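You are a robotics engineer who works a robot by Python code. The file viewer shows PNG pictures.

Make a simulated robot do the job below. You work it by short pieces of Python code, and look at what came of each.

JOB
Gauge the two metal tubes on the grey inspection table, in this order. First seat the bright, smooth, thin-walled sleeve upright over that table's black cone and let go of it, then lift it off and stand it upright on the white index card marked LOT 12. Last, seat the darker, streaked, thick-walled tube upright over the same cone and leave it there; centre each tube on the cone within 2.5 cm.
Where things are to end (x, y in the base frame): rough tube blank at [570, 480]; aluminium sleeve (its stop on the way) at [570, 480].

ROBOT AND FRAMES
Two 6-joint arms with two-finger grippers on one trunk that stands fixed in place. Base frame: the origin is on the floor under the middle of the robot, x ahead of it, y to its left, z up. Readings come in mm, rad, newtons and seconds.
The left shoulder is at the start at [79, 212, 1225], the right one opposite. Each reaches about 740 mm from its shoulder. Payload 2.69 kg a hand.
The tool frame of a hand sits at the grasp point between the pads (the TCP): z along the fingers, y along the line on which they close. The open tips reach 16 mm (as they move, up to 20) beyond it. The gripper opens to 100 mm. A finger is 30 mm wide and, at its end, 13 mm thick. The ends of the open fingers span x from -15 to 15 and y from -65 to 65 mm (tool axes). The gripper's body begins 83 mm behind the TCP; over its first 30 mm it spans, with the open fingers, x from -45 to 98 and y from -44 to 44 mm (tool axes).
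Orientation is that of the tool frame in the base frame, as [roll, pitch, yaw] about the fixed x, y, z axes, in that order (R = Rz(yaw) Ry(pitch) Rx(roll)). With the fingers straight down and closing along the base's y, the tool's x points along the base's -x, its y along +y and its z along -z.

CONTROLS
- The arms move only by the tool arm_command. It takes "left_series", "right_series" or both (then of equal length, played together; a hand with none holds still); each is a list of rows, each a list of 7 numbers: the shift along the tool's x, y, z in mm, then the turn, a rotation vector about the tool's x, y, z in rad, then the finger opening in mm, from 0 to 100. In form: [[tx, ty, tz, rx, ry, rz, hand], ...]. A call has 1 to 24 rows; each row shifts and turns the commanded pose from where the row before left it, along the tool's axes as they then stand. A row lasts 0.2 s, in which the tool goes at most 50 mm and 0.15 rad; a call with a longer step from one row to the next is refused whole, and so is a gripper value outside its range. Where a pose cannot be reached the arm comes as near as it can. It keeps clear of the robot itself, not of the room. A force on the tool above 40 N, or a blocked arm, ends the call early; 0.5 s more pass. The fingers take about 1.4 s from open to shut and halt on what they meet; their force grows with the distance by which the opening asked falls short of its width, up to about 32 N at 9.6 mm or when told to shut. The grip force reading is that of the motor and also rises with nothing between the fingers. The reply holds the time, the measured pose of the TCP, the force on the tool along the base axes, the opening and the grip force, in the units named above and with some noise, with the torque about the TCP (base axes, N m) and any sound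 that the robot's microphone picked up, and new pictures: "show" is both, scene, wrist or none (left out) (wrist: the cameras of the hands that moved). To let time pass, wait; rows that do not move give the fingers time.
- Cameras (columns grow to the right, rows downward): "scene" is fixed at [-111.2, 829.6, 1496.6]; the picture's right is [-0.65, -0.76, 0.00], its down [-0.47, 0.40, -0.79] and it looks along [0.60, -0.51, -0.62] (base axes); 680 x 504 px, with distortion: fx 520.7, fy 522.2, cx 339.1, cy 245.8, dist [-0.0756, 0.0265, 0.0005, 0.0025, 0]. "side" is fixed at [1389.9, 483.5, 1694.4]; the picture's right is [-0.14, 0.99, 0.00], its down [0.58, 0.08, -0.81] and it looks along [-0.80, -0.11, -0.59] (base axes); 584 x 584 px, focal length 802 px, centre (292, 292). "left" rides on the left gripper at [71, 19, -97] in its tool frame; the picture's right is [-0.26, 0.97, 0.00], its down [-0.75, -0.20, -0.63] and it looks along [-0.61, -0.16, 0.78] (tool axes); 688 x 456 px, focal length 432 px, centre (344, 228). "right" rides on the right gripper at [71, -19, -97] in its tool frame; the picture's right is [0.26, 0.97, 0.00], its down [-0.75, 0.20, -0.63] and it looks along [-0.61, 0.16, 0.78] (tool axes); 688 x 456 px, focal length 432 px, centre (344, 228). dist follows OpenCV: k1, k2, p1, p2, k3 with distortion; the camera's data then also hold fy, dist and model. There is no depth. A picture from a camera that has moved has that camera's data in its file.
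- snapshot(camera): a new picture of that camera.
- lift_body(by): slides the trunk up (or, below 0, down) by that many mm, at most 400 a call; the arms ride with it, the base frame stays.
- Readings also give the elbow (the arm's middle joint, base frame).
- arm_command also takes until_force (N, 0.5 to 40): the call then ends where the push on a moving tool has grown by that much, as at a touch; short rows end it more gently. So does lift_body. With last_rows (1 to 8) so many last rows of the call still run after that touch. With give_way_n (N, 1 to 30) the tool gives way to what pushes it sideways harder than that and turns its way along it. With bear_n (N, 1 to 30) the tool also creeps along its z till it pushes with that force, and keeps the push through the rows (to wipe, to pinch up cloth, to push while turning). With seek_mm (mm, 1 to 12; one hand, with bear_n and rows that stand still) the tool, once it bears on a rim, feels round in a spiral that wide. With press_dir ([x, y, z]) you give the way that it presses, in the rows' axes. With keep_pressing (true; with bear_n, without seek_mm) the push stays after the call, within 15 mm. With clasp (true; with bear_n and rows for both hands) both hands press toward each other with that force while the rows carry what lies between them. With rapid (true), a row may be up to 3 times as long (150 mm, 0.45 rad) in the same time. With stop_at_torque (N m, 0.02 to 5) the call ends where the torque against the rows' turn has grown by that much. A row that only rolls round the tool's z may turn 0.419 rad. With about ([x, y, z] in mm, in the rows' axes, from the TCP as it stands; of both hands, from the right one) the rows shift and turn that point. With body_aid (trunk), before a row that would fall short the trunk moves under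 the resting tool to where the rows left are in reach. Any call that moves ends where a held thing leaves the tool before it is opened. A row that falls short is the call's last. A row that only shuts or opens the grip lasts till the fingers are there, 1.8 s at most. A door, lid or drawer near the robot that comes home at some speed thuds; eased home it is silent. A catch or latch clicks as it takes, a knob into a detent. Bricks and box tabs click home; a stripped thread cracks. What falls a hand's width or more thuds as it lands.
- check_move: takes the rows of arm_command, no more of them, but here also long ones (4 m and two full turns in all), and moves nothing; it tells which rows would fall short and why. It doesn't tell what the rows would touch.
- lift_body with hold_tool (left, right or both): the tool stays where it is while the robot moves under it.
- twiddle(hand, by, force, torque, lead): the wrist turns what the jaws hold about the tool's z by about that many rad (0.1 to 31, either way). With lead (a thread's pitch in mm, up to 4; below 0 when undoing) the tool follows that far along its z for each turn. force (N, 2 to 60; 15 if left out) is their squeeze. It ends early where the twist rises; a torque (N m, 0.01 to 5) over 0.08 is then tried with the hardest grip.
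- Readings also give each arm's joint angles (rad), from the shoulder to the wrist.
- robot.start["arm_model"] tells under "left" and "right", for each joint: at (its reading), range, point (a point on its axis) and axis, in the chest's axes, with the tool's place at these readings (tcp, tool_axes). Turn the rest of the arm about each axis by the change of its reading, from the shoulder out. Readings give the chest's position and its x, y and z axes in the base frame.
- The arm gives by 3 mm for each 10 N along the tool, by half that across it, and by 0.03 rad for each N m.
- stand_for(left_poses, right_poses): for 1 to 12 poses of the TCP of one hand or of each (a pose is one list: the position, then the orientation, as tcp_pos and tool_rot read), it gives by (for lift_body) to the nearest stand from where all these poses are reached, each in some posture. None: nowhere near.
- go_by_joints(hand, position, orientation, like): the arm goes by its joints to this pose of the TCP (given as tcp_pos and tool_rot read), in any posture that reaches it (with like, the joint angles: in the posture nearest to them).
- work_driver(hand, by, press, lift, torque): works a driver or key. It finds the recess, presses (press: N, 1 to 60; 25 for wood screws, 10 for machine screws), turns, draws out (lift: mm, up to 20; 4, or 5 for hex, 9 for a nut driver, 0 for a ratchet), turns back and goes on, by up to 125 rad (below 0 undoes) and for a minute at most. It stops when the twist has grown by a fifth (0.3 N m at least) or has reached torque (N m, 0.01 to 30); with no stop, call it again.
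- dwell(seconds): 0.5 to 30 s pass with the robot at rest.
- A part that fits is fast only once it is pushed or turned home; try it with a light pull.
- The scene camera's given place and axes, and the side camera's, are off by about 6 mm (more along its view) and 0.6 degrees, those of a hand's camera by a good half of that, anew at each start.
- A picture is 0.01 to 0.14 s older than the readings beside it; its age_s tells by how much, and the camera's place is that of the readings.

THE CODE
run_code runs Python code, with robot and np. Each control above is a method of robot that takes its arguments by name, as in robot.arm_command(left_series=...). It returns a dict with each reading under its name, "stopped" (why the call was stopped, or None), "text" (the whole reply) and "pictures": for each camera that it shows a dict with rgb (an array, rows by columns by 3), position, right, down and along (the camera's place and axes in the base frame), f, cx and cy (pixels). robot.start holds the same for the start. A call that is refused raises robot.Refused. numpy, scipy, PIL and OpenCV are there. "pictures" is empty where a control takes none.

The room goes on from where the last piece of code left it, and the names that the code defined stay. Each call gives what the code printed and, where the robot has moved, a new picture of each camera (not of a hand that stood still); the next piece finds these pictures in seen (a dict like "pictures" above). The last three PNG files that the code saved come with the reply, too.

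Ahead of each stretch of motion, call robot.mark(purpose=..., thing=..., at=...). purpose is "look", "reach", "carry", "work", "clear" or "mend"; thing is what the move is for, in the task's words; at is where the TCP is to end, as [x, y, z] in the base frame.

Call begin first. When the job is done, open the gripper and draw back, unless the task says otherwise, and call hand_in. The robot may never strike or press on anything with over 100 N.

Request:
begin()

```text
The code runs in /workdir/runs/start0.
time: 0.0
left_tcp_pos: [230.5, 311.0, 1180.1]
left_tool_rot: [3.12, -0.002, -3.126]
left_ft_force: [-0.6, 0.6, -0.7]
left_ft_torque: [-0.05, -0.01, 0.0]
left_gripper_width: 99.9
left_finger_force: 0.0
left_joint angles: [0.419, 2.119, 0.0, 2.272, -0.915, 1.574, -2.423]
left_elbow: [72.6, 456.5, 1379.7]
right_tcp_pos: [542.8, 60.7, 1168.0]
right_tool_rot: [-3.141, 0.001, 3.141]
right_ft_force: [0.1, 0.3, -0.6]
right_ft_torque: [0.02, -0.01, 0.02]
right_gripper_width: 100.1
right_finger_force: 0.0
right_joint angles: [1.892, 0.033, 0.0, 0.061, -2.735, 1.833, -2.754]
right_elbow: [341.3, -99.7, 1330.9]
trunk travel left (down, up): [-781.0, 159.0]
chest position: [-1.0, 26.1, 1224.8]
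chest axes: [[1.0, 0.0001, -0.0001], [-0.0001, 0.9998, -0.0216], [0.0001, 0.0216, 0.9998]]
at 0 s; pictures: scene, right, left, side
```

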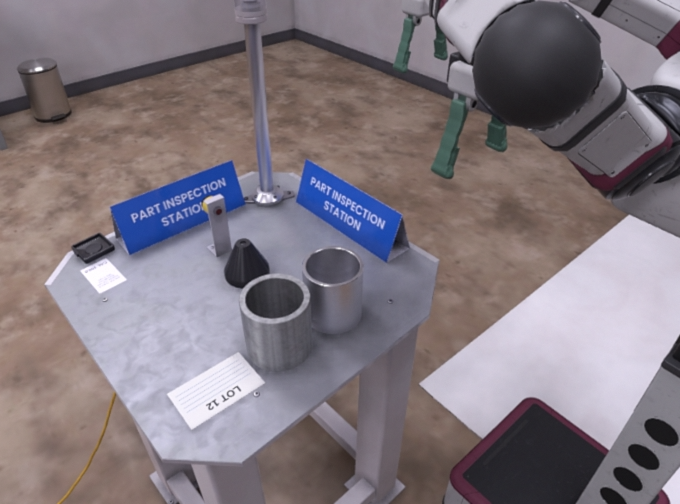

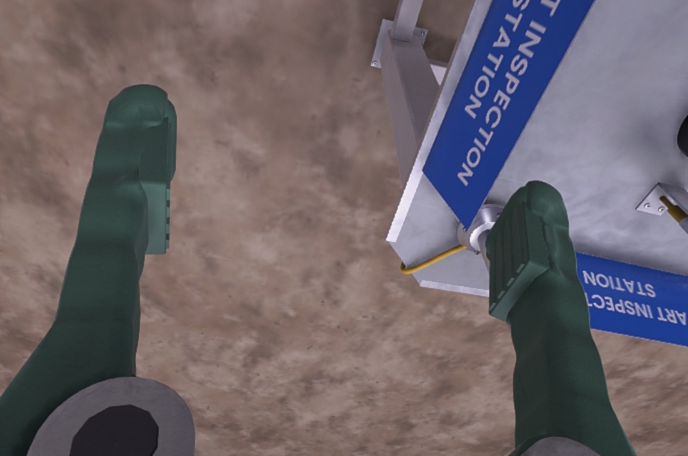

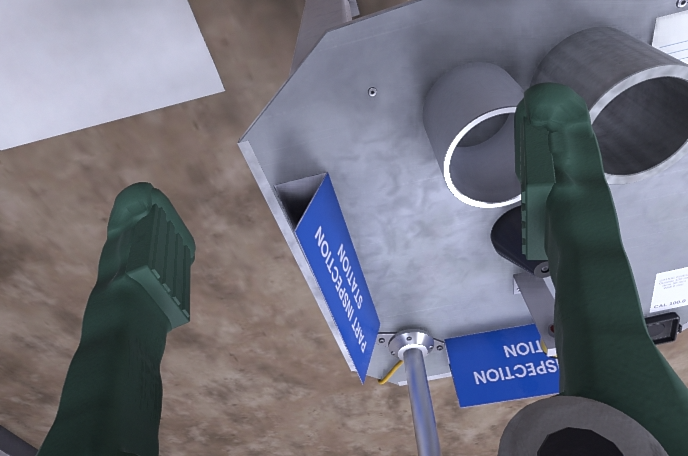

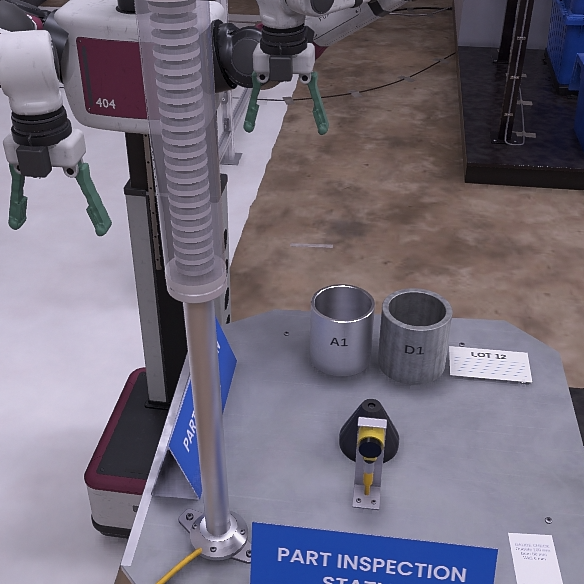

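```python
from PIL import Image
import cv2, os, pickle
S=robot.start
print(S.keys())
for k,v in S['pictures'].items():
    print(k,{a:b for a,b in v.items() if a!='rgb'})
    Image.fromarray(v['rgb']).save(f'{k}0.jpg',quality=98)
print(S['arm_model'])
def crop(p,box,s,name):
    im=Image.fromarray(p['rgb']).crop(box); im=im.resize((im.width*s,im.height*s),Image.BICUBIC); im.save(name)
P0=S['pictures']
crop(P0['side'],(290,260,550,520),4,'a.png')
crop(P0['scene'],(150,180,410,440),4,'b.png')
crop(P0['left'],(400,0,688,360),3,'c.png')
```

```text
dict_keys(['stopped', 'text', 'time', 'left_tcp_pos', 'left_tool_rot', 'left_ft_force', 'left_ft_torque', 'left_gripper_width', 'left_finger_force', 'left_joint angles', 'left_elbow', 'right_tcp_pos', 'right_tool_rot', 'right_ft_force', 'right_ft_torque', 'right_gripper_width', 'right_finger_force', 'right_joint angles', 'right_elbow', 'trunk travel left (down, up)', 'chest position', 'chest axes', 'pictures', 'arm_model'])
scene {'position': array([-111.2,  829.6, 1496.6]), 'right': array([-0.6528, -0.7576,  0.    ]), 'down': array([-0.4682,  0.4034, -0.7862]), 'along': array([ 0.5956, -0.5132, -0.618 ]), 'f': 520.7, 'cx': 339.1, 'cy': 245.8, 'fy': 522.2, 'dist': array([-0.0756,  0.0265,  0.0005,  0.0025,  0.    ]), 'model': 'radial', 'age_s': 0.085}
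right {'position': array([ 471.2,   44.1, 1265.3]), 'right': array([-0.2567,  0.9665, -0.0025]), 'down': array([0.7493, 0.2007, 0.6312]), 'along': array([ 0.6105,  0.1602, -0.7756]), 'f': 431.7, 'cx': 344.0, 'cy': 228.0, 'age_s': 0.095}
left {'position': array([ 159.4,  327.5, 1278.1]), 'right': array([0.2442, 0.9696, 0.0196]), 'down': array([ 0.7555, -0.2029,  0.623 ]), 'along': array([ 0.6079, -0.1373, -0.7821]), 'f': 431.7, 'cx': 344.0, 'cy': 228.0, 'age_s': 0.111}
side {'position': array([1389.9,  483.5, 1694.4]), 'right': array([-0.1385,  0.9904,  0.    ]), 'down': array([ 0.5803,  0.0811, -0.8104]), 'along': array([-0.8026, -0.1122, -0.5859]), 'f': 802.3, 'cx': 292.0, 'cy': 292.0, 'age_s': 0.104}
{'left': {'at': [0.41958, 2.11883, 0.0, 2.27277, -0.9149, 1.57394, -2.42217], 'range': [[-1.15192, 2.96706], [-0.40143, 2.56563], [0.0, 0.0], [0.03491, 2.51327], [-2.86234, 2.86234], [-2.00713, 2.00713], [-3.00197, 3.00197]], 'point': [[69.8, 121.6, 0.5], [77.6, 185.3, 3.4], [68.9, 258.5, 48.2], [73.9, 425.9, 163.4], [145.4, 392.8, 178.2], [230.5, 246.1, 169.1], [230.4, 249.6, 114.2]], 'axis': [[0.0, -0.9487, -0.3161], [0.9132, -0.1288, 0.3866], [0.0, 0.0, 0.0], [0.395, 0.5128, -0.7622], [-0.762, 0.6464, 0.04], [0.6476, 0.7605, 0.0472], [0.0023, -0.064, 0.998]], 'slides': [False, False, False, False, False, False, False], 'tcp': [230.0, 259.2, -35.5], 'tool_axes': [[-0.9999, -0.0151, 0.0014], [-0.015, 0.9978, 0.064], [-0.0023, 0.064, -0.998]]}, 'right': {'at': [1.89141, 0.03264, 0.0, 0.06074, -2.73511, 1.83329, -2.75413], 'range': [[-1.15192, 2.96706], [-0.40143, 2.56563], [0.0, 0.0], [0.03491, 2.51327], [-2.86234, 2.86234], [-2.00713, 2.00713], [-3.00197, 3.00197]], 'point': [[69.8, -174.4, -5.9], [87.8, -231.7, 16.7], [166.8, -202.6, 35.7], [342.5, -127.5, 105.0], [420.0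, -107.5, 101.0], [541.7, 1.6, 147.1], [541.8, 3.9, 92.2]], 'axis': [[0.0, -0.9615, 0.2748], [0.3152, -0.2608, -0.9125], [0.0, 0.0, 0.0], [0.2506, -0.9045, 0.3451], [0.8945, 0.3527, 0.2747], [-0.3766, 0.9256, 0.0379], [0.0005, 0.0411, -0.9992]], 'slides': [False, False, False, False, False, False, False], 'tcp': [541.9, 10.0, -57.7], 'tool_axes': [[-1.0, 0.0014, -0.0005], [0.0014, 0.9992, 0.0411], [0.0005, 0.0411, -0.9992]]}}
at 0 s; pictures: a.png, b.png, c.png
```

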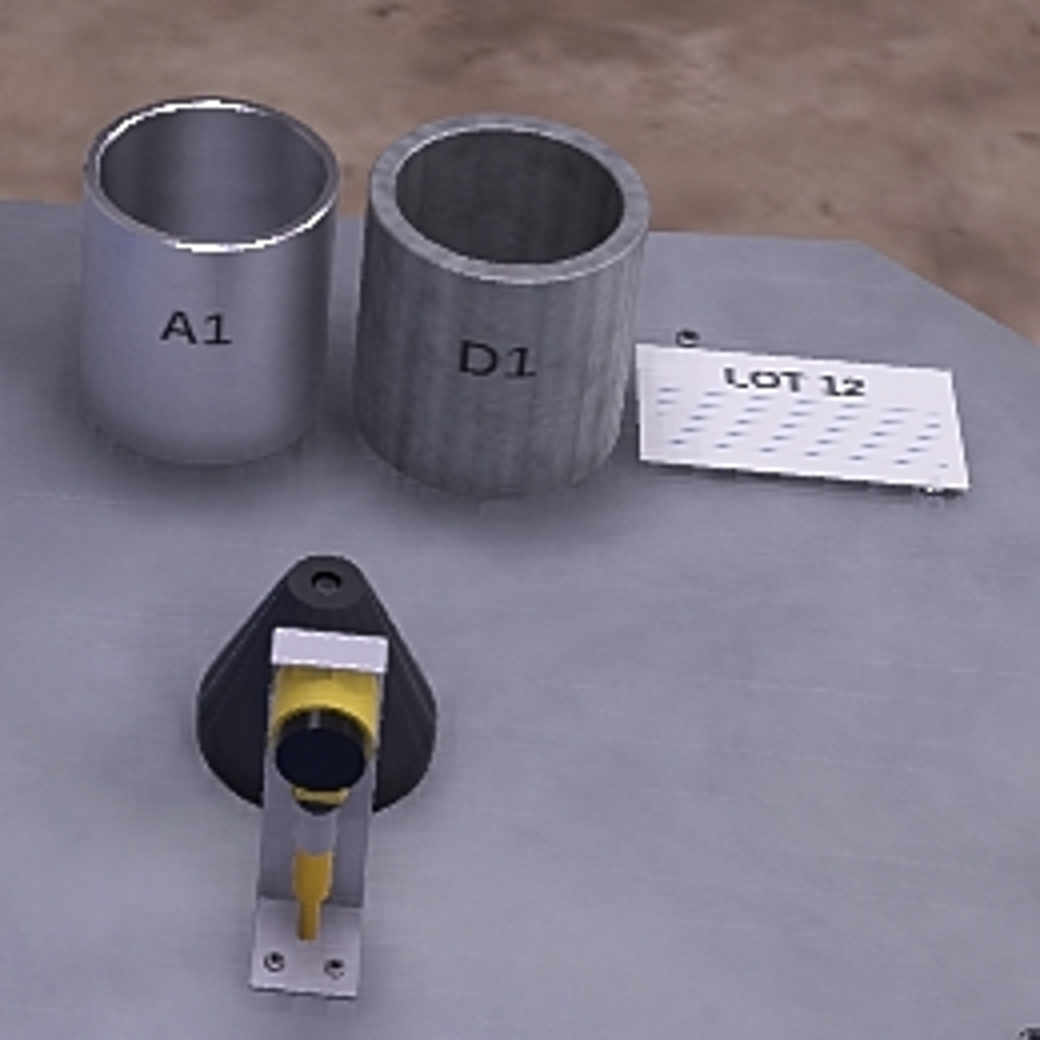

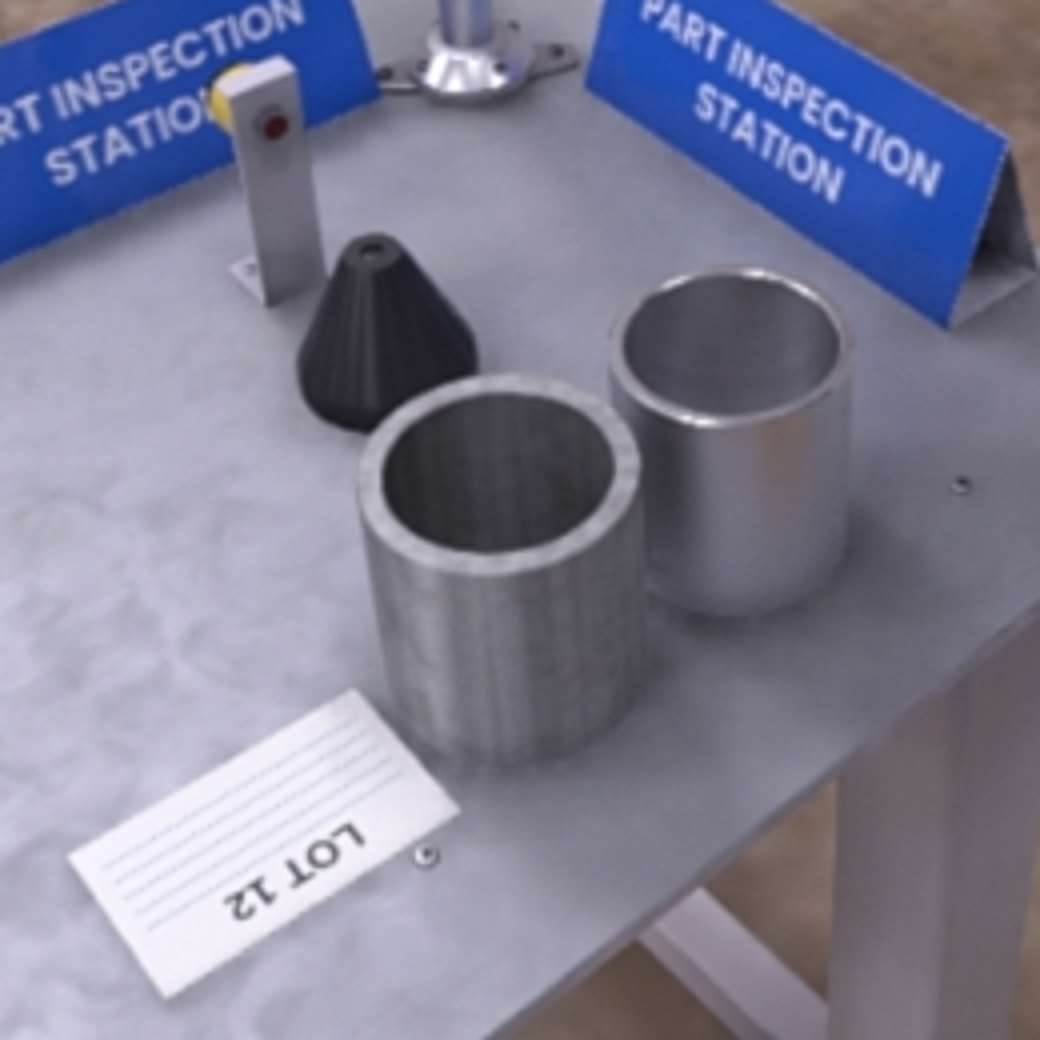

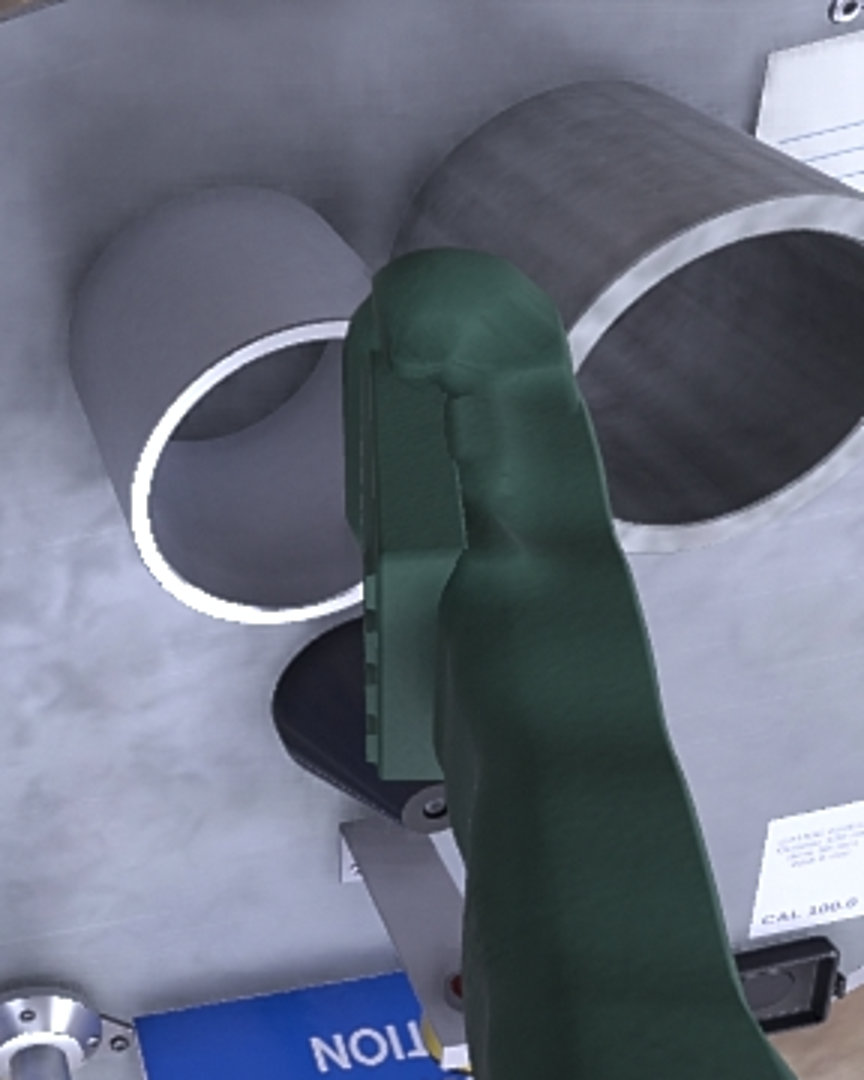

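```python
from scipy.optimize import least_squares
from scipy.spatial.transform import Rotation as Rot
def camR(p): return np.array([p['right'],p['down'],p['along']])
def proj(p,X):
    X=np.atleast_2d(np.array(X,float)); c=(X-p['position'])@camR(p).T
    x=c[:,0]/c[:,2]; y=c[:,1]/c[:,2]
    if 'dist' in p:
        k1,k2,p1,p2,k3=p['dist']; r2=x*x+y*y; d=1+k1*r2+k2*r2*r2+k3*r2**3
        x,y=x*d+2*p1*x*y+p2*(r2+2*x*x), y*d+p1*(r2+2*y*y)+2*p2*x*y
    return np.c_[p['f']*x+p['cx'], p.get('fy',p['f'])*y+p['cy']]
def ray(p,uv):
    u,v=uv
    if 'dist' in p:
        K=np.array([[p['f'],0,p['cx']],[0,p['fy'],p['cy']],[0,0,1]])
        x,y=cv2.undistortPoints(np.array([[[u,v]]],float),K,np.array(p['dist']))[0,0]
    else: x=(u-p['cx'])/p['f']; y=(v-p['cy'])/p['f']
    d=np.array([x,y,1])@camR(p); return d/np.linalg.norm(d)
def onz(p,uv,z):
    d=ray(p,uv); return p['position']+d*(z-p['position'][2])/d[2]
def tri(obs):
    A=np.zeros((3,3));b=np.zeros(3)
    for p,uv in obs:
        d=ray(p,uv);M=np.eye(3)-np.outer(d,d);A+=M;b+=M@p['position']
    X=np.linalg.solve(A,b); return X,[np.round(proj(p,X)[0]-uv,1) for p,uv in obs]
sd=lambda x,y:(290+x/4,260+y/4)
sc=lambda x,y:(150+x/4,180+y/4)
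lf=lambda x,y:(400+x/3,y/3)
F={'cone':dict(side=sd(326,582),scene=sc(372,250),left=lf(434,806)),
's1':dict(side=sd(687,338),scene=sc(427,855),left=lf(846,9)),
's2':dict(side=(286.5,334),scene=sc(961,485),left=(372.5,91.5)),
'c1':dict(side=sd(636,343),scene=sc(460,810),left=lf(769,54)),
'c2':dict(side=sd(641,459),scene=sc(354,689)),
'c3':dict(side=sd(969,489),scene=sc(67,858)),
'c4':dict(side=sd(951,371),scene=sc(168,998)),
'Atop':dict(side=sd(212,174),scene=sc(731,346)),
'Dtop':dict(side=sd(510,197),scene=sc(499,473)),
'post':dict(side=sd(330,650),scene=sc(256,77)),
}
for k,o in F.items():
    X,e=tri([(P0[c],uv) for c,uv in o.items()]); print(k,X.round(1),e)
crop(P0['side'],(130,290,584,584),2,'a.png')
crop(P0['scene'],(30,140,450,480),3,'b.png')
crop(P0['right'],(370,0,688,360),3,'c.png')
```

```text
cone [568.7 477.9 913.2] [array([-1.8, -1.4]), array([-1.1,  2.4]), array([-0.1,  2.5])]
s1 [325.7 618.4 841. ] [array([-1.4, -1.6]), array([-1. ,  3.1]), array([-1.5,  4.6])]
s2 [336.1 323.9 838.9] [array([-1.6, -1.6]), array([-0.3,  2.5]), array([1.2, 3.2])]
c1 [333.5 597.2 842.1] [array([-1.3, -1.5]), array([-0.7,  3.1]), array([-1. ,  4.7])]
c2 [412.5 596.5 845.8] [array([-1.9, -0.8]), array([-1.8,  0.8])]
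c3 [413.1 723.3 845.7] [array([-1.8, -0.4]), array([-1.9,  0.7])]
c4 [337.5 723.2 843. ] [array([-2.2, -0.6]), array([-2.5,  1. ])]
Atop [383.3 420.5 947.4] [array([-1.6, -1.2]), array([-1.6,  1.1])]
Dtop [383.8 535.4 948.3] [array([-2., -1.]), array([-2. ,  1.1])]
post [656.8 480.2 967.8] [array([-2.8, -1.4]), array([-1.9,  0.9])]
at 0 s; pictures: a.png, b.png, c.png
```

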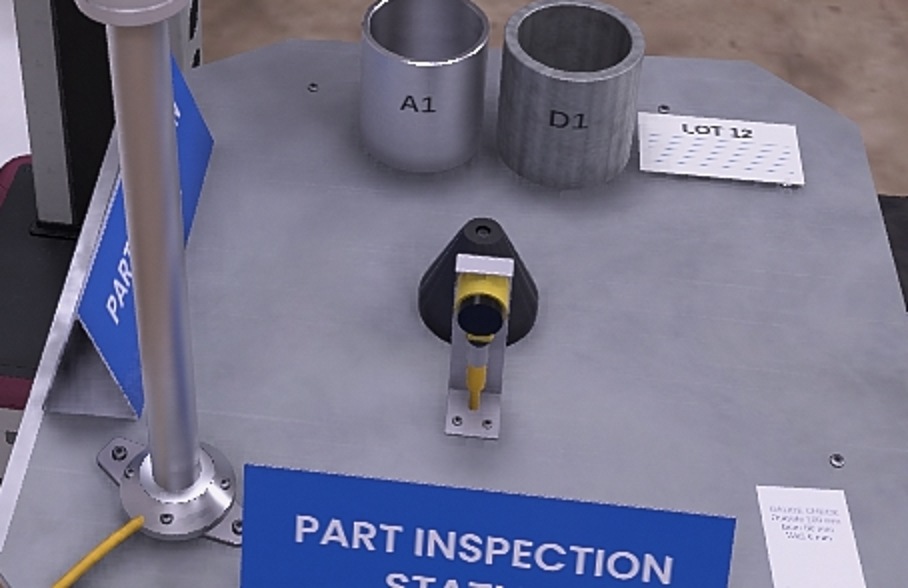

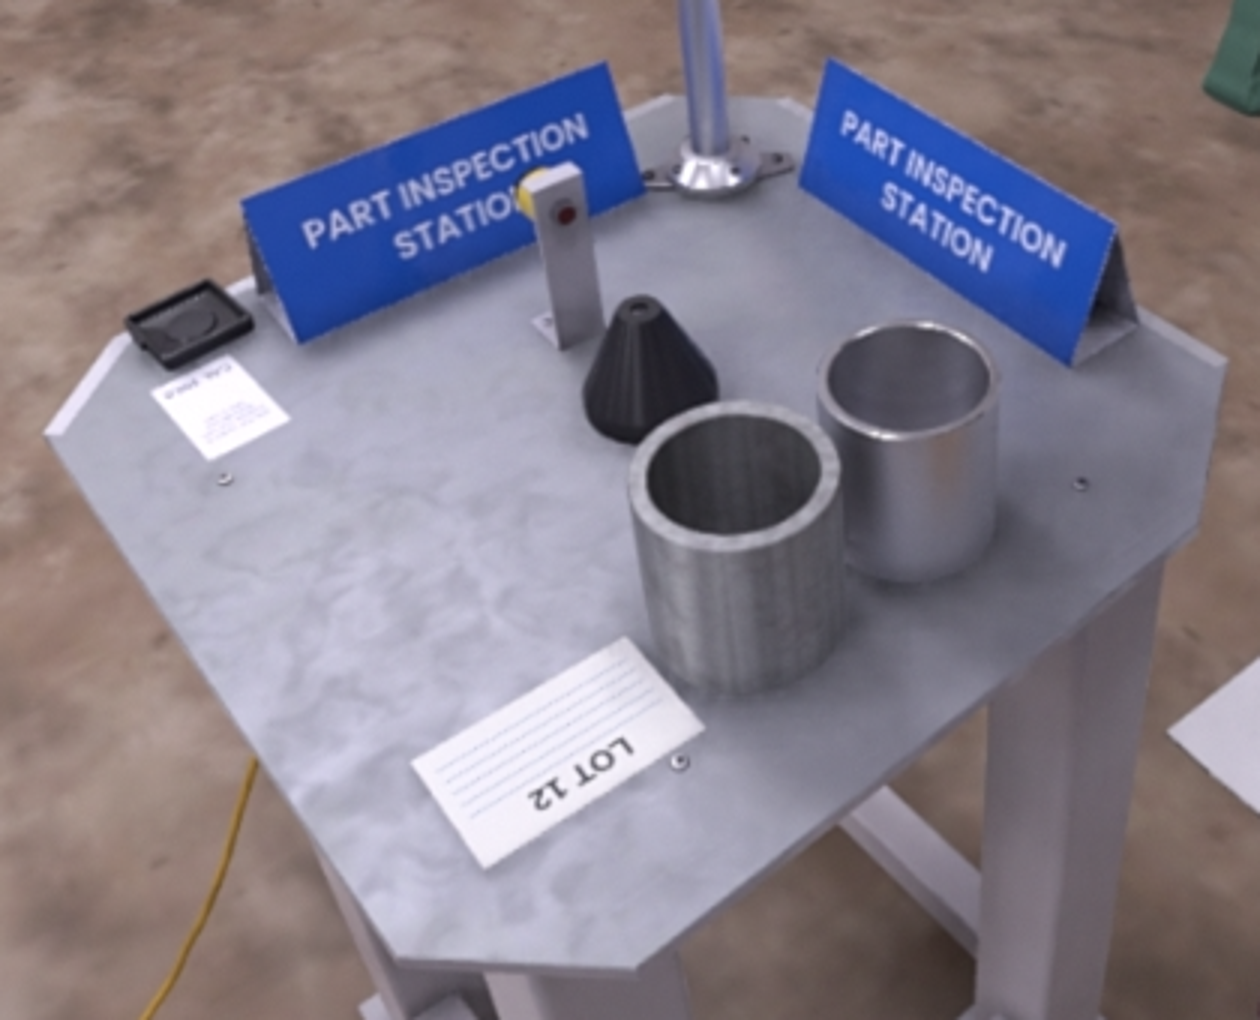

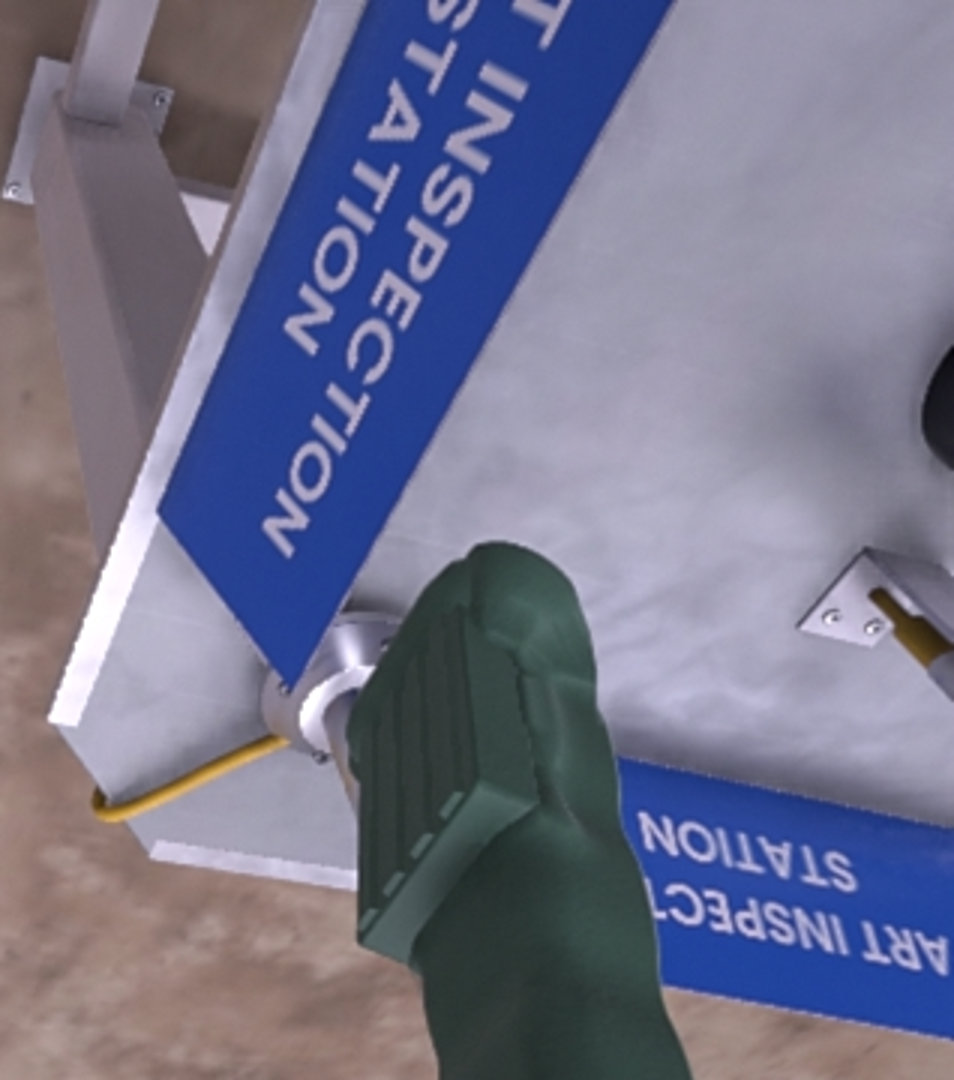

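```python
sd2=lambda x,y:(130+x/2,290+y/2)
sc2=lambda x,y:(30+x/3,140+y/3)
rt=lambda x,y:(370+x/3,y/3)
F.update({
's3':dict(side=sd2(837.5,460),scene=sc2(225,479)),
'g1':dict(side=sd2(757,486),scene=sc2(290,419),left=lf(771,820)),
'g2':dict(side=sd2(845,490),scene=sc2(209,459)),
'g3':dict(scene=sc2(229,355),left=lf(750,937)),
'b1':dict(side=sd(274,962),right=rt(832,617)),
'b2':dict(side=sd(335,967),right=rt(875,628)),
'sg1':dict(side=sd2(245,464),scene=sc2(606,61),left=(460.5,407.5)),
'sg2':dict(side=sd2(736,518),scene=sc2(242,202)),
'sg3':dict(scene=sc2(647,195),left=lf(135,1018)),
'sh1':dict(side=sd2(78,314),scene=sc2(829,58),right=rt(291,688),left=(363,383)),
'sh2':dict(scene=sc2(1116,225),left=(328,172.5)),
'sh3':dict(side=sd2(213,142),scene=sc2(1071,365)),
'f1':dict(side=sd2(119,453),scene=sc2(778,160),left=(381.5,340)),
'f2':dict(side=sd2(238,526),scene=sc2(650,177),left=lf(120,1043)),
})
F['sh1']['right']=rt(291,688)
for k,o in F.items():
    X,e=tri([(P0[c],uv) for c,uv in o.items()]); print(k,X.round(1),e)
```

```text
cone [568.7 477.9 913.2] [array([-1.8, -1.4]), array([-1.1,  2.4]), array([-0.1,  2.5])]
s1 [325.7 618.4 841. ] [array([-1.4, -1.6]), array([-1. ,  3.1]), array([-1.5,  4.6])]
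s2 [336.1 323.9 838.9] [array([-1.6, -1.6]), array([-0.3,  2.5]), array([1.2, 3.2])]
c1 [333.5 597.2 842.1] [array([-1.3, -1.5]), array([-0.7,  3.1]), array([-1. ,  4.7])]
c2 [412.5 596.5 845.8] [array([-1.9, -0.8]), array([-1.8,  0.8])]
c3 [413.1 723.3 845.7] [array([-1.8, -0.4]), array([-1.9,  0.7])]
c4 [337.5 723.2 843. ] [array([-2.2, -0.6]), array([-2.5,  1. ])]
Atop [383.3 420.5 947.4] [array([-1.6, -1.2]), array([-1.6,  1.1])]
Dtop [383.8 535.4 948.3] [array([-2., -1.]), array([-2. ,  1.1])]
post [656.8 480.2 967.8] [array([-2.8, -1.4]), array([-1.9,  0.9])]
s3 [678.4 717.5 843.5] [array([-2.7, -0.6]), array([-2. ,  0.5])]
g1 [702.5 665.8 840.8] [array([-2. , -1.7]), array([-1.7,  2.4]), array([-1.1,  2.4])]
g2 [702.1 719.  843.9] [array([-3.1, -0.7]), array([-2.2,  0.5])]
g3 [782.  668.8 847.8] [array([0.5, 1.2]), array([0.6, 1.6])]
b1 [677.  475.5 841. ] [array([ 1.4, -1.2]), array([-2.4,  0.1])]
b2 [676.9 495.7 841.6] [array([ 1.3, -1.2]), array([-2.3,  0. ])]
sg1 [807.2 353.1 939.6] [array([-2.5, -1.8]), array([-1.5,  1.3]), array([-0.2,  0.7])]
sg2 [807.4 629.5 940.5] [array([-3.6, -1.1]), array([-2.1,  0.5])]
sg3 [762.6 353.5 846.9] [array([0.2, 0.5]), array([0.1, 0.7])]
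sh1 [702.4 226.8 937.9] [array([-1.6, -3.5]), array([-1.1,  2. ]), array([-2.9,  1.9]), array([ 1. , -0.2])]
sh2 [341.  284.4 998.7] [array([8.6, 6.3]), array([12.3, 19.2])]
sh3 [419.8 253.3 841.9] [array([-2.1, -1.8]), array([-1.8,  1.4])]
f1 [737.6 253.9 845.8] [array([-2.6, -1.7]), array([-1.1,  1.4]), array([0.3, 0.6])]
f2 [782.7 342.2 846.5] [array([-1.8, -1.6]), array([-1.4,  1.1]), array([-0.5,  0.6])]
at 0 s; pictures: none, as the robot has not moved
```

```python
F.pop('sh2',None)
names=[k for k in F if k not in('Atop','Dtop','post')]
cams=['scene','side','left','right']
def adj(p,d):
    q=dict(p); R=camR(p)
    u,_,vt=np.linalg.svd(R); R=u@vt
    R2=Rot.from_rotvec(d[3:]).as_matrix()@R
    q['position']=p['position']+d[:3]@R; q['right'],q['down'],q['along']=R2; return q
X0=np.array([tri([(P0[c],uv) for c,uv in F[k].items()])[0] for k in names])
flat=['c1','c2','c3','c4','g1','g2','g3']
def res(x):
    r=[];C={}
    for i,c in enumerate(cams):
        d=x[6*i:6*i+6]; C[c]=adj(P0[c],d); s=1 if i<2 else .55
        r+=list(d[:3]/(np.array([3,3,5])*s))+list(d[3:]/(0.006*s))
    X=x[24:-1].reshape(-1,3)
    for k,Xk in zip(names,X):
        for c,uv in F[k].items(): r+=list((proj(C[c],Xk)[0]-uv)/0.5)
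        if k in flat: r.append((Xk[2]-x[-1])/0.3)
    return np.array(r)
sol=least_squares(res,np.r_[np.zeros(24),X0.ravel(),842],loss='soft_l1',x_scale='jac')
x=sol.x; print(sol.cost,x[-1]); print(x[:24].reshape(4,6).round(4))
D={c:x[6*i:6*i+6] for i,c in enumerate(cams)}
C={c:adj(P0[c],D[c]) for c in cams}
for k,o in F.items():
    X,e=tri([(C[c],uv) for c,uv in o.items()]); print(k,X.round(1),e)
```

```text
17.526413326842864 843.6537573478602
[[ 1.9904e+00  5.0626e+00 -5.2378e+00 -8.0000e-04  2.3000e-03  1.0000e-04]
 [-2.3280e-01 -4.2393e+00  2.7400e+00 -1.2000e-03  7.0000e-04 -3.0000e-03]
 [ 5.4040e-01  3.3940e-01  1.7854e+00  3.0000e-04 -1.8000e-03 -3.4000e-03]
 [-5.7460e-01  7.1110e-01  1.1021e+00  1.2000e-03  1.9000e-03 -2.0000e-04]]
cone [565.2 478.3 915. ] [array([-0.1,  0.1]), array([0.3, 0.3]), array([0.4, 0.5])]
s1 [323.2 618.9 842.5] [array([ 0.2, -0. ]), array([-0.1, -0.3]), array([-0.4, -0.4])]
s2 [333.4 325.  841.2] [array([0.1, 0.1]), array([0.2, 0. ]), array([0.2, 0.2])]
c1 [331.  597.7 843.6] [array([0.3, 0.1]), array([ 0.2, -0.1]), array([-0.1,  0. ])]
c2 [406.4 597.7 846. ] [array([0.2, 0.1]), array([ 0.1, -0.1])]
c3 [406.6 724.7 845.8] [array([0.3, 0.1]), array([ 0.3, -0.1])]
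c4 [331.  724.6 843.1] [array([-0.3, -0.1]), array([-0.4,  0.1])]
Atop [377.8 421.5 948. ] [array([0.1, 0.1]), array([ 0.1, -0.1])]
Dtop [377.9 536.6 948.6] [array([-0.1, -0. ]), array([-0.1,  0. ])]
post [651.4 481.4 968.2] [array([-0.2, -0.1]), array([-0.2,  0.1])]
s3 [672.2 719.  843.3] [array([0.1, 0. ]), array([ 0.1, -0. ])]
g1 [699.2 666.  842.4] [array([ 0.3, -0.2]), array([0. , 0.2]), array([-0.4,  0.3])]
g2 [695.9 720.5 843.6] [array([-0.2, -0. ]), array([-0.1,  0. ])]
g3 [787.8 672.1 843.1] [array([0., 0.]), array([0., 0.])]
b1 [676.1 471.4 846.2] [array([ 0.1, -0.1]), array([-0.1,  0. ])]
b2 [676.  491.4 846.7] [array([-0.,  0.]), array([ 0.1, -0. ])]
sg1 [803.1 353.8 941.3] [array([-0.,  0.]), array([-0. , -0.1]), array([-0. , -0.1])]
sg2 [801.6 630.9 940.4] [array([-0.3, -0.1]), array([-0.2,  0. ])]
sg3 [766.5 354.4 842.9] [array([-0.1, -0.3]), array([-0.1, -0.4])]
sh1 [700.4 226.8 939.3] [array([-0.5, -0.3]), array([-0.1,  0.2]), array([-0. ,  0.1]), array([ 0.2, -0. ])]
sh3 [414.7 254.  842.8] [array([-0.3, -0.3]), array([-0.3,  0.2])]
f1 [733.6 255.  847.9] [array([-0.,  0.]), array([ 0. , -0.1]), array([ 0. , -0.1])]
f2 [778.7 343.  848.5] [array([0.8, 0.2]), array([-0. , -0.3]), array([-0.5, -0.3])]
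at 0 s; pictures: none, as the robot has not moved
```

```python
def circ(c,r,z,n=120):
    t=np.linspace(0,2*np.pi,n); return np.c_[c[0]+r*np.cos(t),c[1]+r*np.sin(t),np.full(n,z)]
def overlay(p,box,s,curves,name):
    im=Image.fromarray(p['rgb']).crop(box); im=np.array(im.resize((im.width*s,im.height*s),Image.BICUBIC))
    for X in curves:
        for u,v in (proj(p,X)-box[:2])*s:
            if abs(u)<5000 and abs(v)<5000: cv2.circle(im,(int(u),int(v)),1,(255,0,0),-1)
    Image.fromarray(im).save(name)
A=np.array([377.8,421.5]);Dd=np.array([377.9,536.6]);K=np.array([565.2,478.3]);ZT=843
cur=[circ(A,50,948),circ(A,44,948),circ(A,50,ZT),circ(Dd,54,948.5),circ(Dd,44,948.5),circ(Dd,54,ZT),circ(K,41,ZT),circ(K,41,ZT+10),circ(K,12,915,40)]
overlay(C['side'],(290,260,550,520),4,cur,'a.png')
overlay(C['scene'],(150,180,410,440),4,cur,'b.png')
overlay(C['left'],(400,0,688,360),3,cur,'c.png')
```

```text
at 0 s; pictures: a.png, b.png, c.png
```

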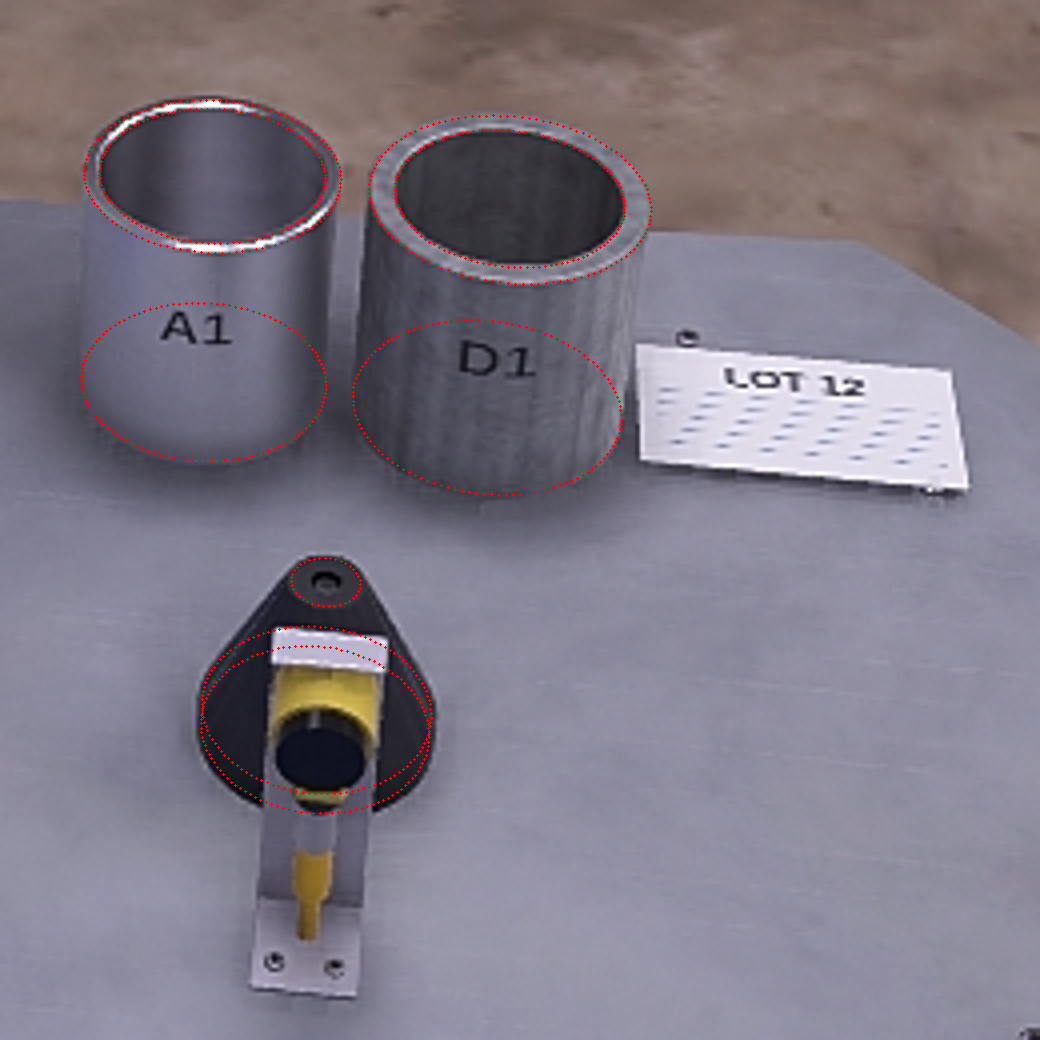

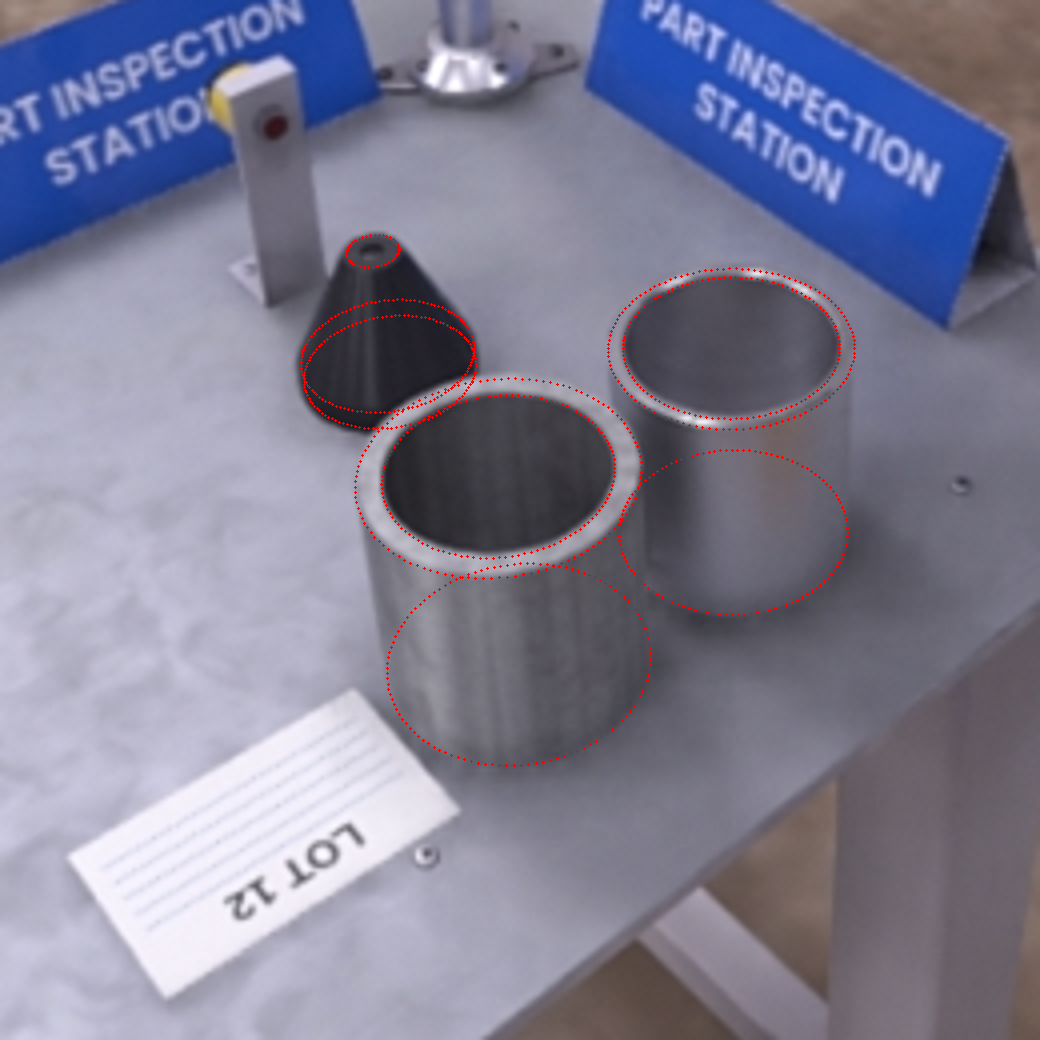

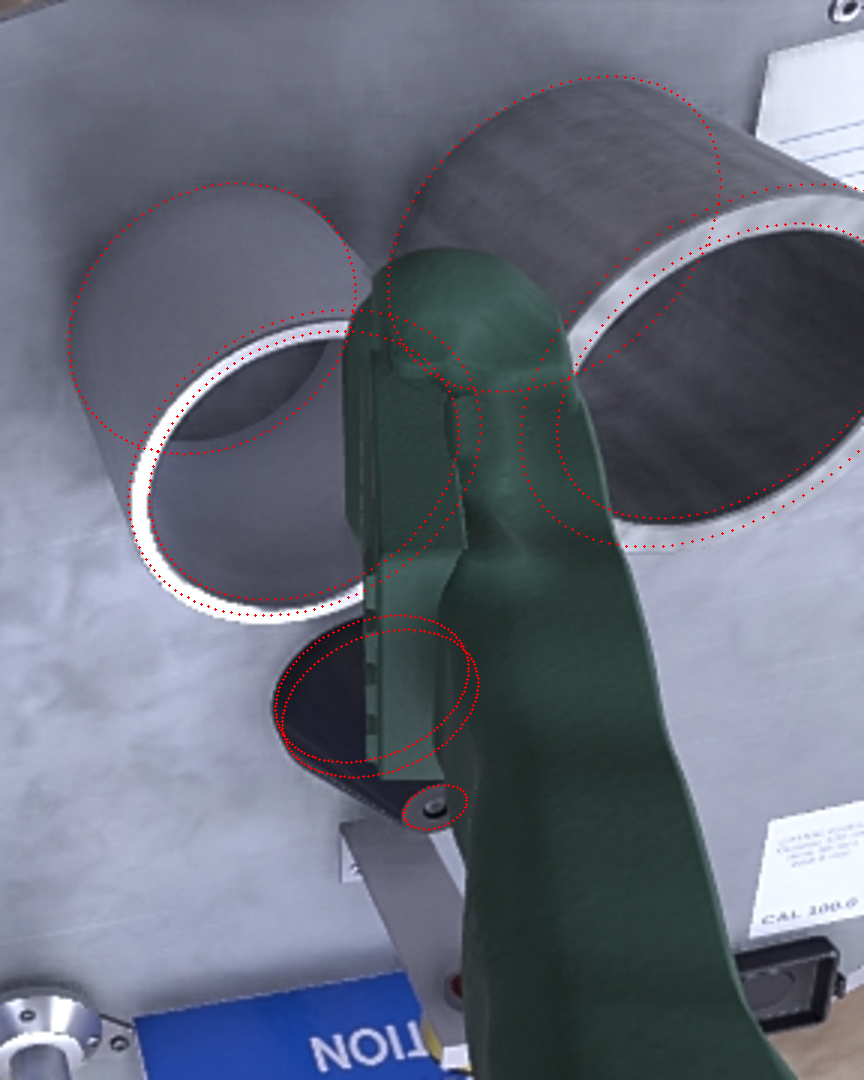

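```python
def pose(r): return np.array(r['left_tcp_pos'],float),Rot.from_euler('xyz',r['left_tool_rot']).as_matrix()
p0,R0=pose(S)
pl=P0['left']; cpos=R0.T@(pl['position']-p0); print(cpos)
for uv,y in [(lf(379,552),50),(lf(379,780),50),(lf(372,352),50),((148,267),-50),((190,320),-50),((158,204),-50),((196,252),-50)]:
    d=R0.T@ray(pl,uv); print((cpos+d*(y-cpos[1])/d[1]).round(1))
def Rdown(a):
    a=np.radians(a); y=np.array([np.cos(a),np.sin(a),0]); z=np.array([0,0,-1.]); return np.c_[np.cross(y,z),y,z]
def rows_from(p,R,wps):
    rows=[]
    for q,Q,h in wps:
        rows.append([float(v) for v in [*(R.T@(np.array(q)-p)),*Rot.from_matrix(R.T@Q).as_rotvec(),h]]); p,R=np.array(q,float),Q
    return rows
def gp(c,a,r,z): return np.array([c[0]-r*np.cos(np.radians(a)),c[1]-r*np.sin(np.radians(a)),z])
CARD=np.array([368.7,661.2])
for a in (0,30,45,60):
    W=[(gp(c,a,46,z),Rdown(a),30) for c,z in [(A,1000),(A,925),(A,1050),(K,1030),(K,925),(K,1030),(CARD,1030),(CARD,925),(CARD,1000),(Dd,1000),(Dd,925),(K,1030)]]
    r=robot.check_move(left_series=rows_from(p0,R0,W)); print(a,r['text'])
```

```text
[ 71.02994672  19.71533528 -97.45518059]
[-2.2 50.  -1.2]
[-30.9  50.   -0.9]
[16.6 50.   0.4]
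[  8.4 -50.  -16.5]
[-14.3 -50.  -16.1]
[ 15.4 -50.    2.1]
[ -6.2 -50.    4.8]
0 left hand would fall short: row 1, 2, 3, 4, 5, 6, 7, 8, 9, 10, 11, 12 (row 1: the arm can't take that pose from this posture; short by 220.0 mm and 1.501 rad; another posture of the arm reaches the last pose; with body_aid the robot looks for a place from which the rows are in reach)
30 left hand would fall short: row 1, 2, 3, 4, 5, 6, 7, 8, 9, 10, 11, 12 (row 1: the arm can't take that pose from this posture; short by 208.0 mm and 0.96 rad; another posture of the arm reaches the last pose; with body_aid the robot looks for a place from which the rows are in reach)
45 left hand would fall short: row 1, 2, 3, 4, 5, 6, 7, 8, 9, 10, 11, 12 (row 1: joint 6 at its end (1 is at the shoulder); short by 95.0 mm and 0.332 rad; another posture of the arm reaches the last pose; with body_aid the robot looks for a place from which the rows are in reach)
60 left hand would fall short: row 1, 2, 3, 4, 5, 6, 7, 8, 9, 10, 11, 12 (row 1: joint 6 at its end (1 is at the shoulder); short by 63.0 mm and 0.14 rad; another posture of the arm reaches the last pose; with body_aid the robot looks for a place from which the rows are in reach)
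at 0 s; pictures: scene, side
```

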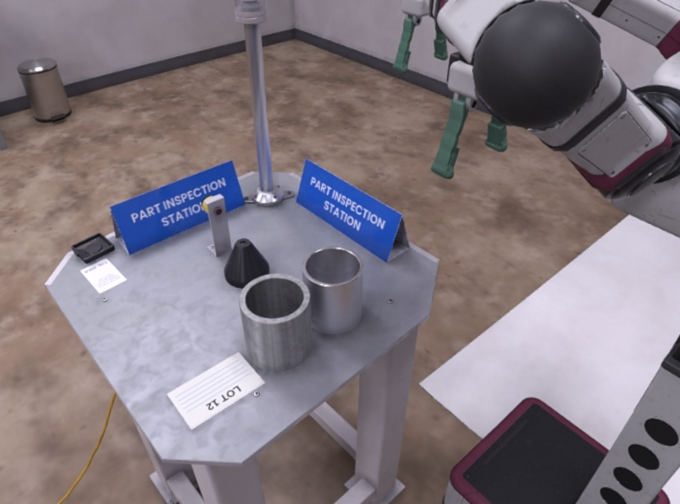

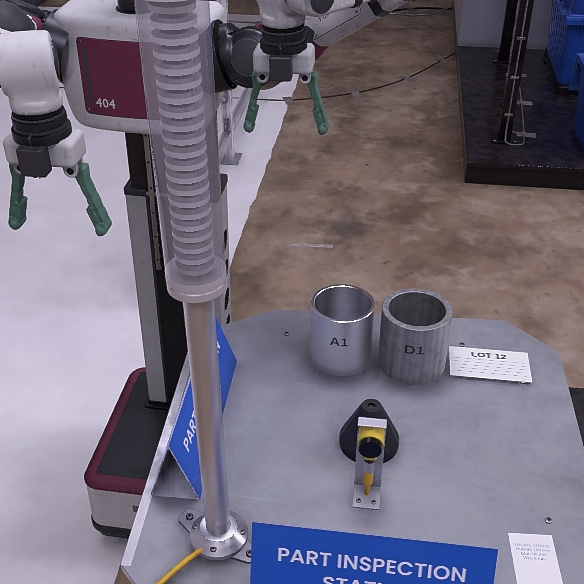

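```python
M=S['arm_model']['left']
def fk(q,chest=None,ax=None):
    chest=np.array(S['chest position']) if chest is None else chest; ax=np.array(S['chest axes']).T if ax is None else ax
    p=np.array(M['tcp'],float);R=np.array(M['tool_axes']).T
    for i in range(6,-1,-1):
        if i==2: continue
        Q=Rot.from_rotvec(np.array(M['axis'][i])*(q[i]-M['at'][i])).as_matrix(); o=np.array(M['point'][i]); p=o+Q@(p-o);R=Q@R
    return chest+ax@p,ax@R
print(fk(S['left_joint angles']))
def ik(p,R,q0,dz=0):
    ch=np.array(S['chest position'])+[0,0,dz]
    def f(q):
        a,B=fk(q,ch); return np.r_[a-p,300*Rot.from_matrix(B@R.T).as_rotvec(),q[2]]
    s=least_squares(f,q0); return s.x,np.abs(s.fun).max()
for a,r in ((90,46),(180,-46),(200,-46)):
    q=np.array(S['left_joint angles']); print(a)
    q,_=ik(gp(A,a,r,1050),Rdown((a+90)/2),q)
    pts=[(A,1000),(A,925),(A,1030),(K,1030),(K,925),(K,1030),(CARD,1030),(CARD,925),(CARD,1000),(Dd,1000),(Dd,925),(K,1030)]
    for c,z in pts:
        q,e=ik(gp(c,a,r,z),Rdown(a),q); print(c,z,q.round(2),round(e,1))
    W=[(gp(c,a,r,z),Rdown(a),30) for c,z in pts]
    print(robot.check_move(left_series=rows_from(p0,R0,W))['text'])
```

```text
(array([ 229.10173787,  284.60568023, 1183.71796422]), array([[-0.99989799, -0.0150891 , -0.00257384],
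       [-0.01516949,  0.99898281,  0.04239458],
       [ 0.00199406,  0.04240317, -0.99918366]]))
90
[377.8 421.5] 1000 [ 0.38  1.11  0.    1.72 -1.95  1.99 -2.88] 0.0
[377.8 421.5] 925 [ 0.26  0.97  0.    1.67 -2.13  1.87 -2.98] 0.0
[377.8 421.5] 1030 [ 0.44  1.16  0.    1.72 -1.89  2.04 -2.85] 0.0
[565.2 478.3] 1030 [ 1.33  0.82  0.    0.11 -2.76  1.62 -3.67] 0.7
[565.2 478.3] 925 [ 1.14  0.74  0.    0.1  -2.68  1.4  -3.66] 7.3
[565.2 478.3] 1030 [ 1.33  0.82 -0.    0.11 -2.76  1.62 -3.67] 0.7
[368.7 661.2] 1030 [ 0.55  1.37  0.    0.67 -2.07  1.77 -3.88] 0.0
[368.7 661.2] 925 [ 0.46  1.21 -0.    0.55 -2.11  1.54 -3.93] 0.0
[368.7 661.2] 1000 [ 0.5   1.33 -0.    0.66 -2.07  1.71 -3.88] 0.0
[377.9 536.6] 1000 [ 0.29  1.31  0.    1.33 -1.87  1.78 -3.29] 0.0
[377.9 536.6] 925 [ 0.22  1.17 -0.    1.27 -2.01  1.66 -3.35] 0.0
[565.2 478.3] 1030 [ 1.33  0.82 -0.    0.11 -2.76  1.62 -3.67] 0.7
left hand would fall short: row 1, 2, 3, 4, 5, 6, 7, 8, 9, 10, 11, 12 (row 1: joint 6 at its end (1 is at the shoulder); short by 62.0 mm and 0.017 rad; another posture of the arm reaches the last pose; with body_aid the robot looks for a place from which the rows are in reach)
180
[377.8 421.5] 1000 [ 0.08  1.43 -0.    1.74 -1.69  1.67 -1.38] 0.0
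[377.8 421.5] 925 [ 0.03  1.21 -0.    1.69 -1.92  1.64 -1.45] 0.0
[377.8 421.5] 1030 [ 0.11  1.52  0.    1.74 -1.61  1.68 -1.36] 0.0
[565.2 478.3] 1030 [ 1.03  0.96 -0.    0.57 -2.55  1.84 -2.06] 0.0
[565.2 478.3] 925 [ 0.94  0.86  0.    0.37 -2.56  1.55 -2.12] 0.0
[565.2 478.3] 1030 [ 1.03  0.96 -0.    0.57 -2.55  1.84 -2.06] 0.0
[368.7 661.2] 1030 [ 0.51  1.44  0.    0.46 -2.05  1.71 -2.53] 0.0
[368.7 661.2] 925 [ 0.48  1.27  0.    0.28 -2.09  1.46 -2.62] 0.0
[368.7 661.2] 1000 [ 0.47  1.4   0.    0.45 -2.03  1.64 -2.53] 0.0
[377.9 536.6] 1000 [ 0.01  1.52  0.    1.28 -1.63  1.57 -1.85] 0.0
[377.9 536.6] 925 [ 0.02  1.32  0.    1.23 -1.82  1.51 -1.9 ] 0.0
[565.2 478.3] 1030 [ 1.03  0.96  0.    0.57 -2.55  1.84 -2.06] 0.0
left hand would fall short: row 1, 4 (row 1: the arm can't take that pose from this posture; short by 220.0 mm and 1.466 rad; another posture of the arm reaches the last pose; with body_aid the robot looks for a place from which the rows are in reach)
200
[377.8 421.5] 1000 [ 0.13  1.37 -0.    1.79 -1.73  1.73 -0.97] 0.0
[377.8 421.5] 925 [ 0.06  1.17  0.    1.73 -1.96  1.69 -1.05] 0.0
[377.8 421.5] 1030 [ 0.17  1.45 -0.    1.79 -1.65  1.75 -0.95] 0.0
[565.2 478.3] 1030 [ 1.01  0.94  0.    0.65 -2.54  1.88 -1.66] 0.0
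[565.2 478.3] 925 [ 0.9   0.84 -0.    0.49 -2.55  1.6  -1.7 ] 0.0
[565.2 478.3] 1030 [ 1.01  0.94 -0.    0.65 -2.54  1.88 -1.66] 0.0
[368.7 661.2] 1030 [ 0.4   1.46 -0.    0.62 -1.93  1.72 -2.06] 0.0
[368.7 661.2] 925 [ 0.35  1.28  0.    0.5  -1.99  1.5  -2.13] 0.0
[368.7 661.2] 1000 [ 0.36  1.41  0.    0.61 -1.93  1.65 -2.07] 0.0
[377.9 536.6] 1000 [ 0.02  1.51 -0.    1.35 -1.63  1.57 -1.44] 0.0
[377.9 536.6] 925 [ 0.02  1.31 -0.    1.29 -1.83  1.52 -1.48] 0.0
[565.2 478.3] 1030 [ 1.01  0.94 -0.    0.65 -2.54  1.88 -1.66] 0.0
left hand would fall short: row 1, 4 (row 1: the arm can't take that pose from this posture; short by 211.0 mm and 1.763 rad; another posture of the arm reaches the last pose; with body_aid the robot looks for a place from which the rows are in reach)
at 0 s; pictures: scene, side
```

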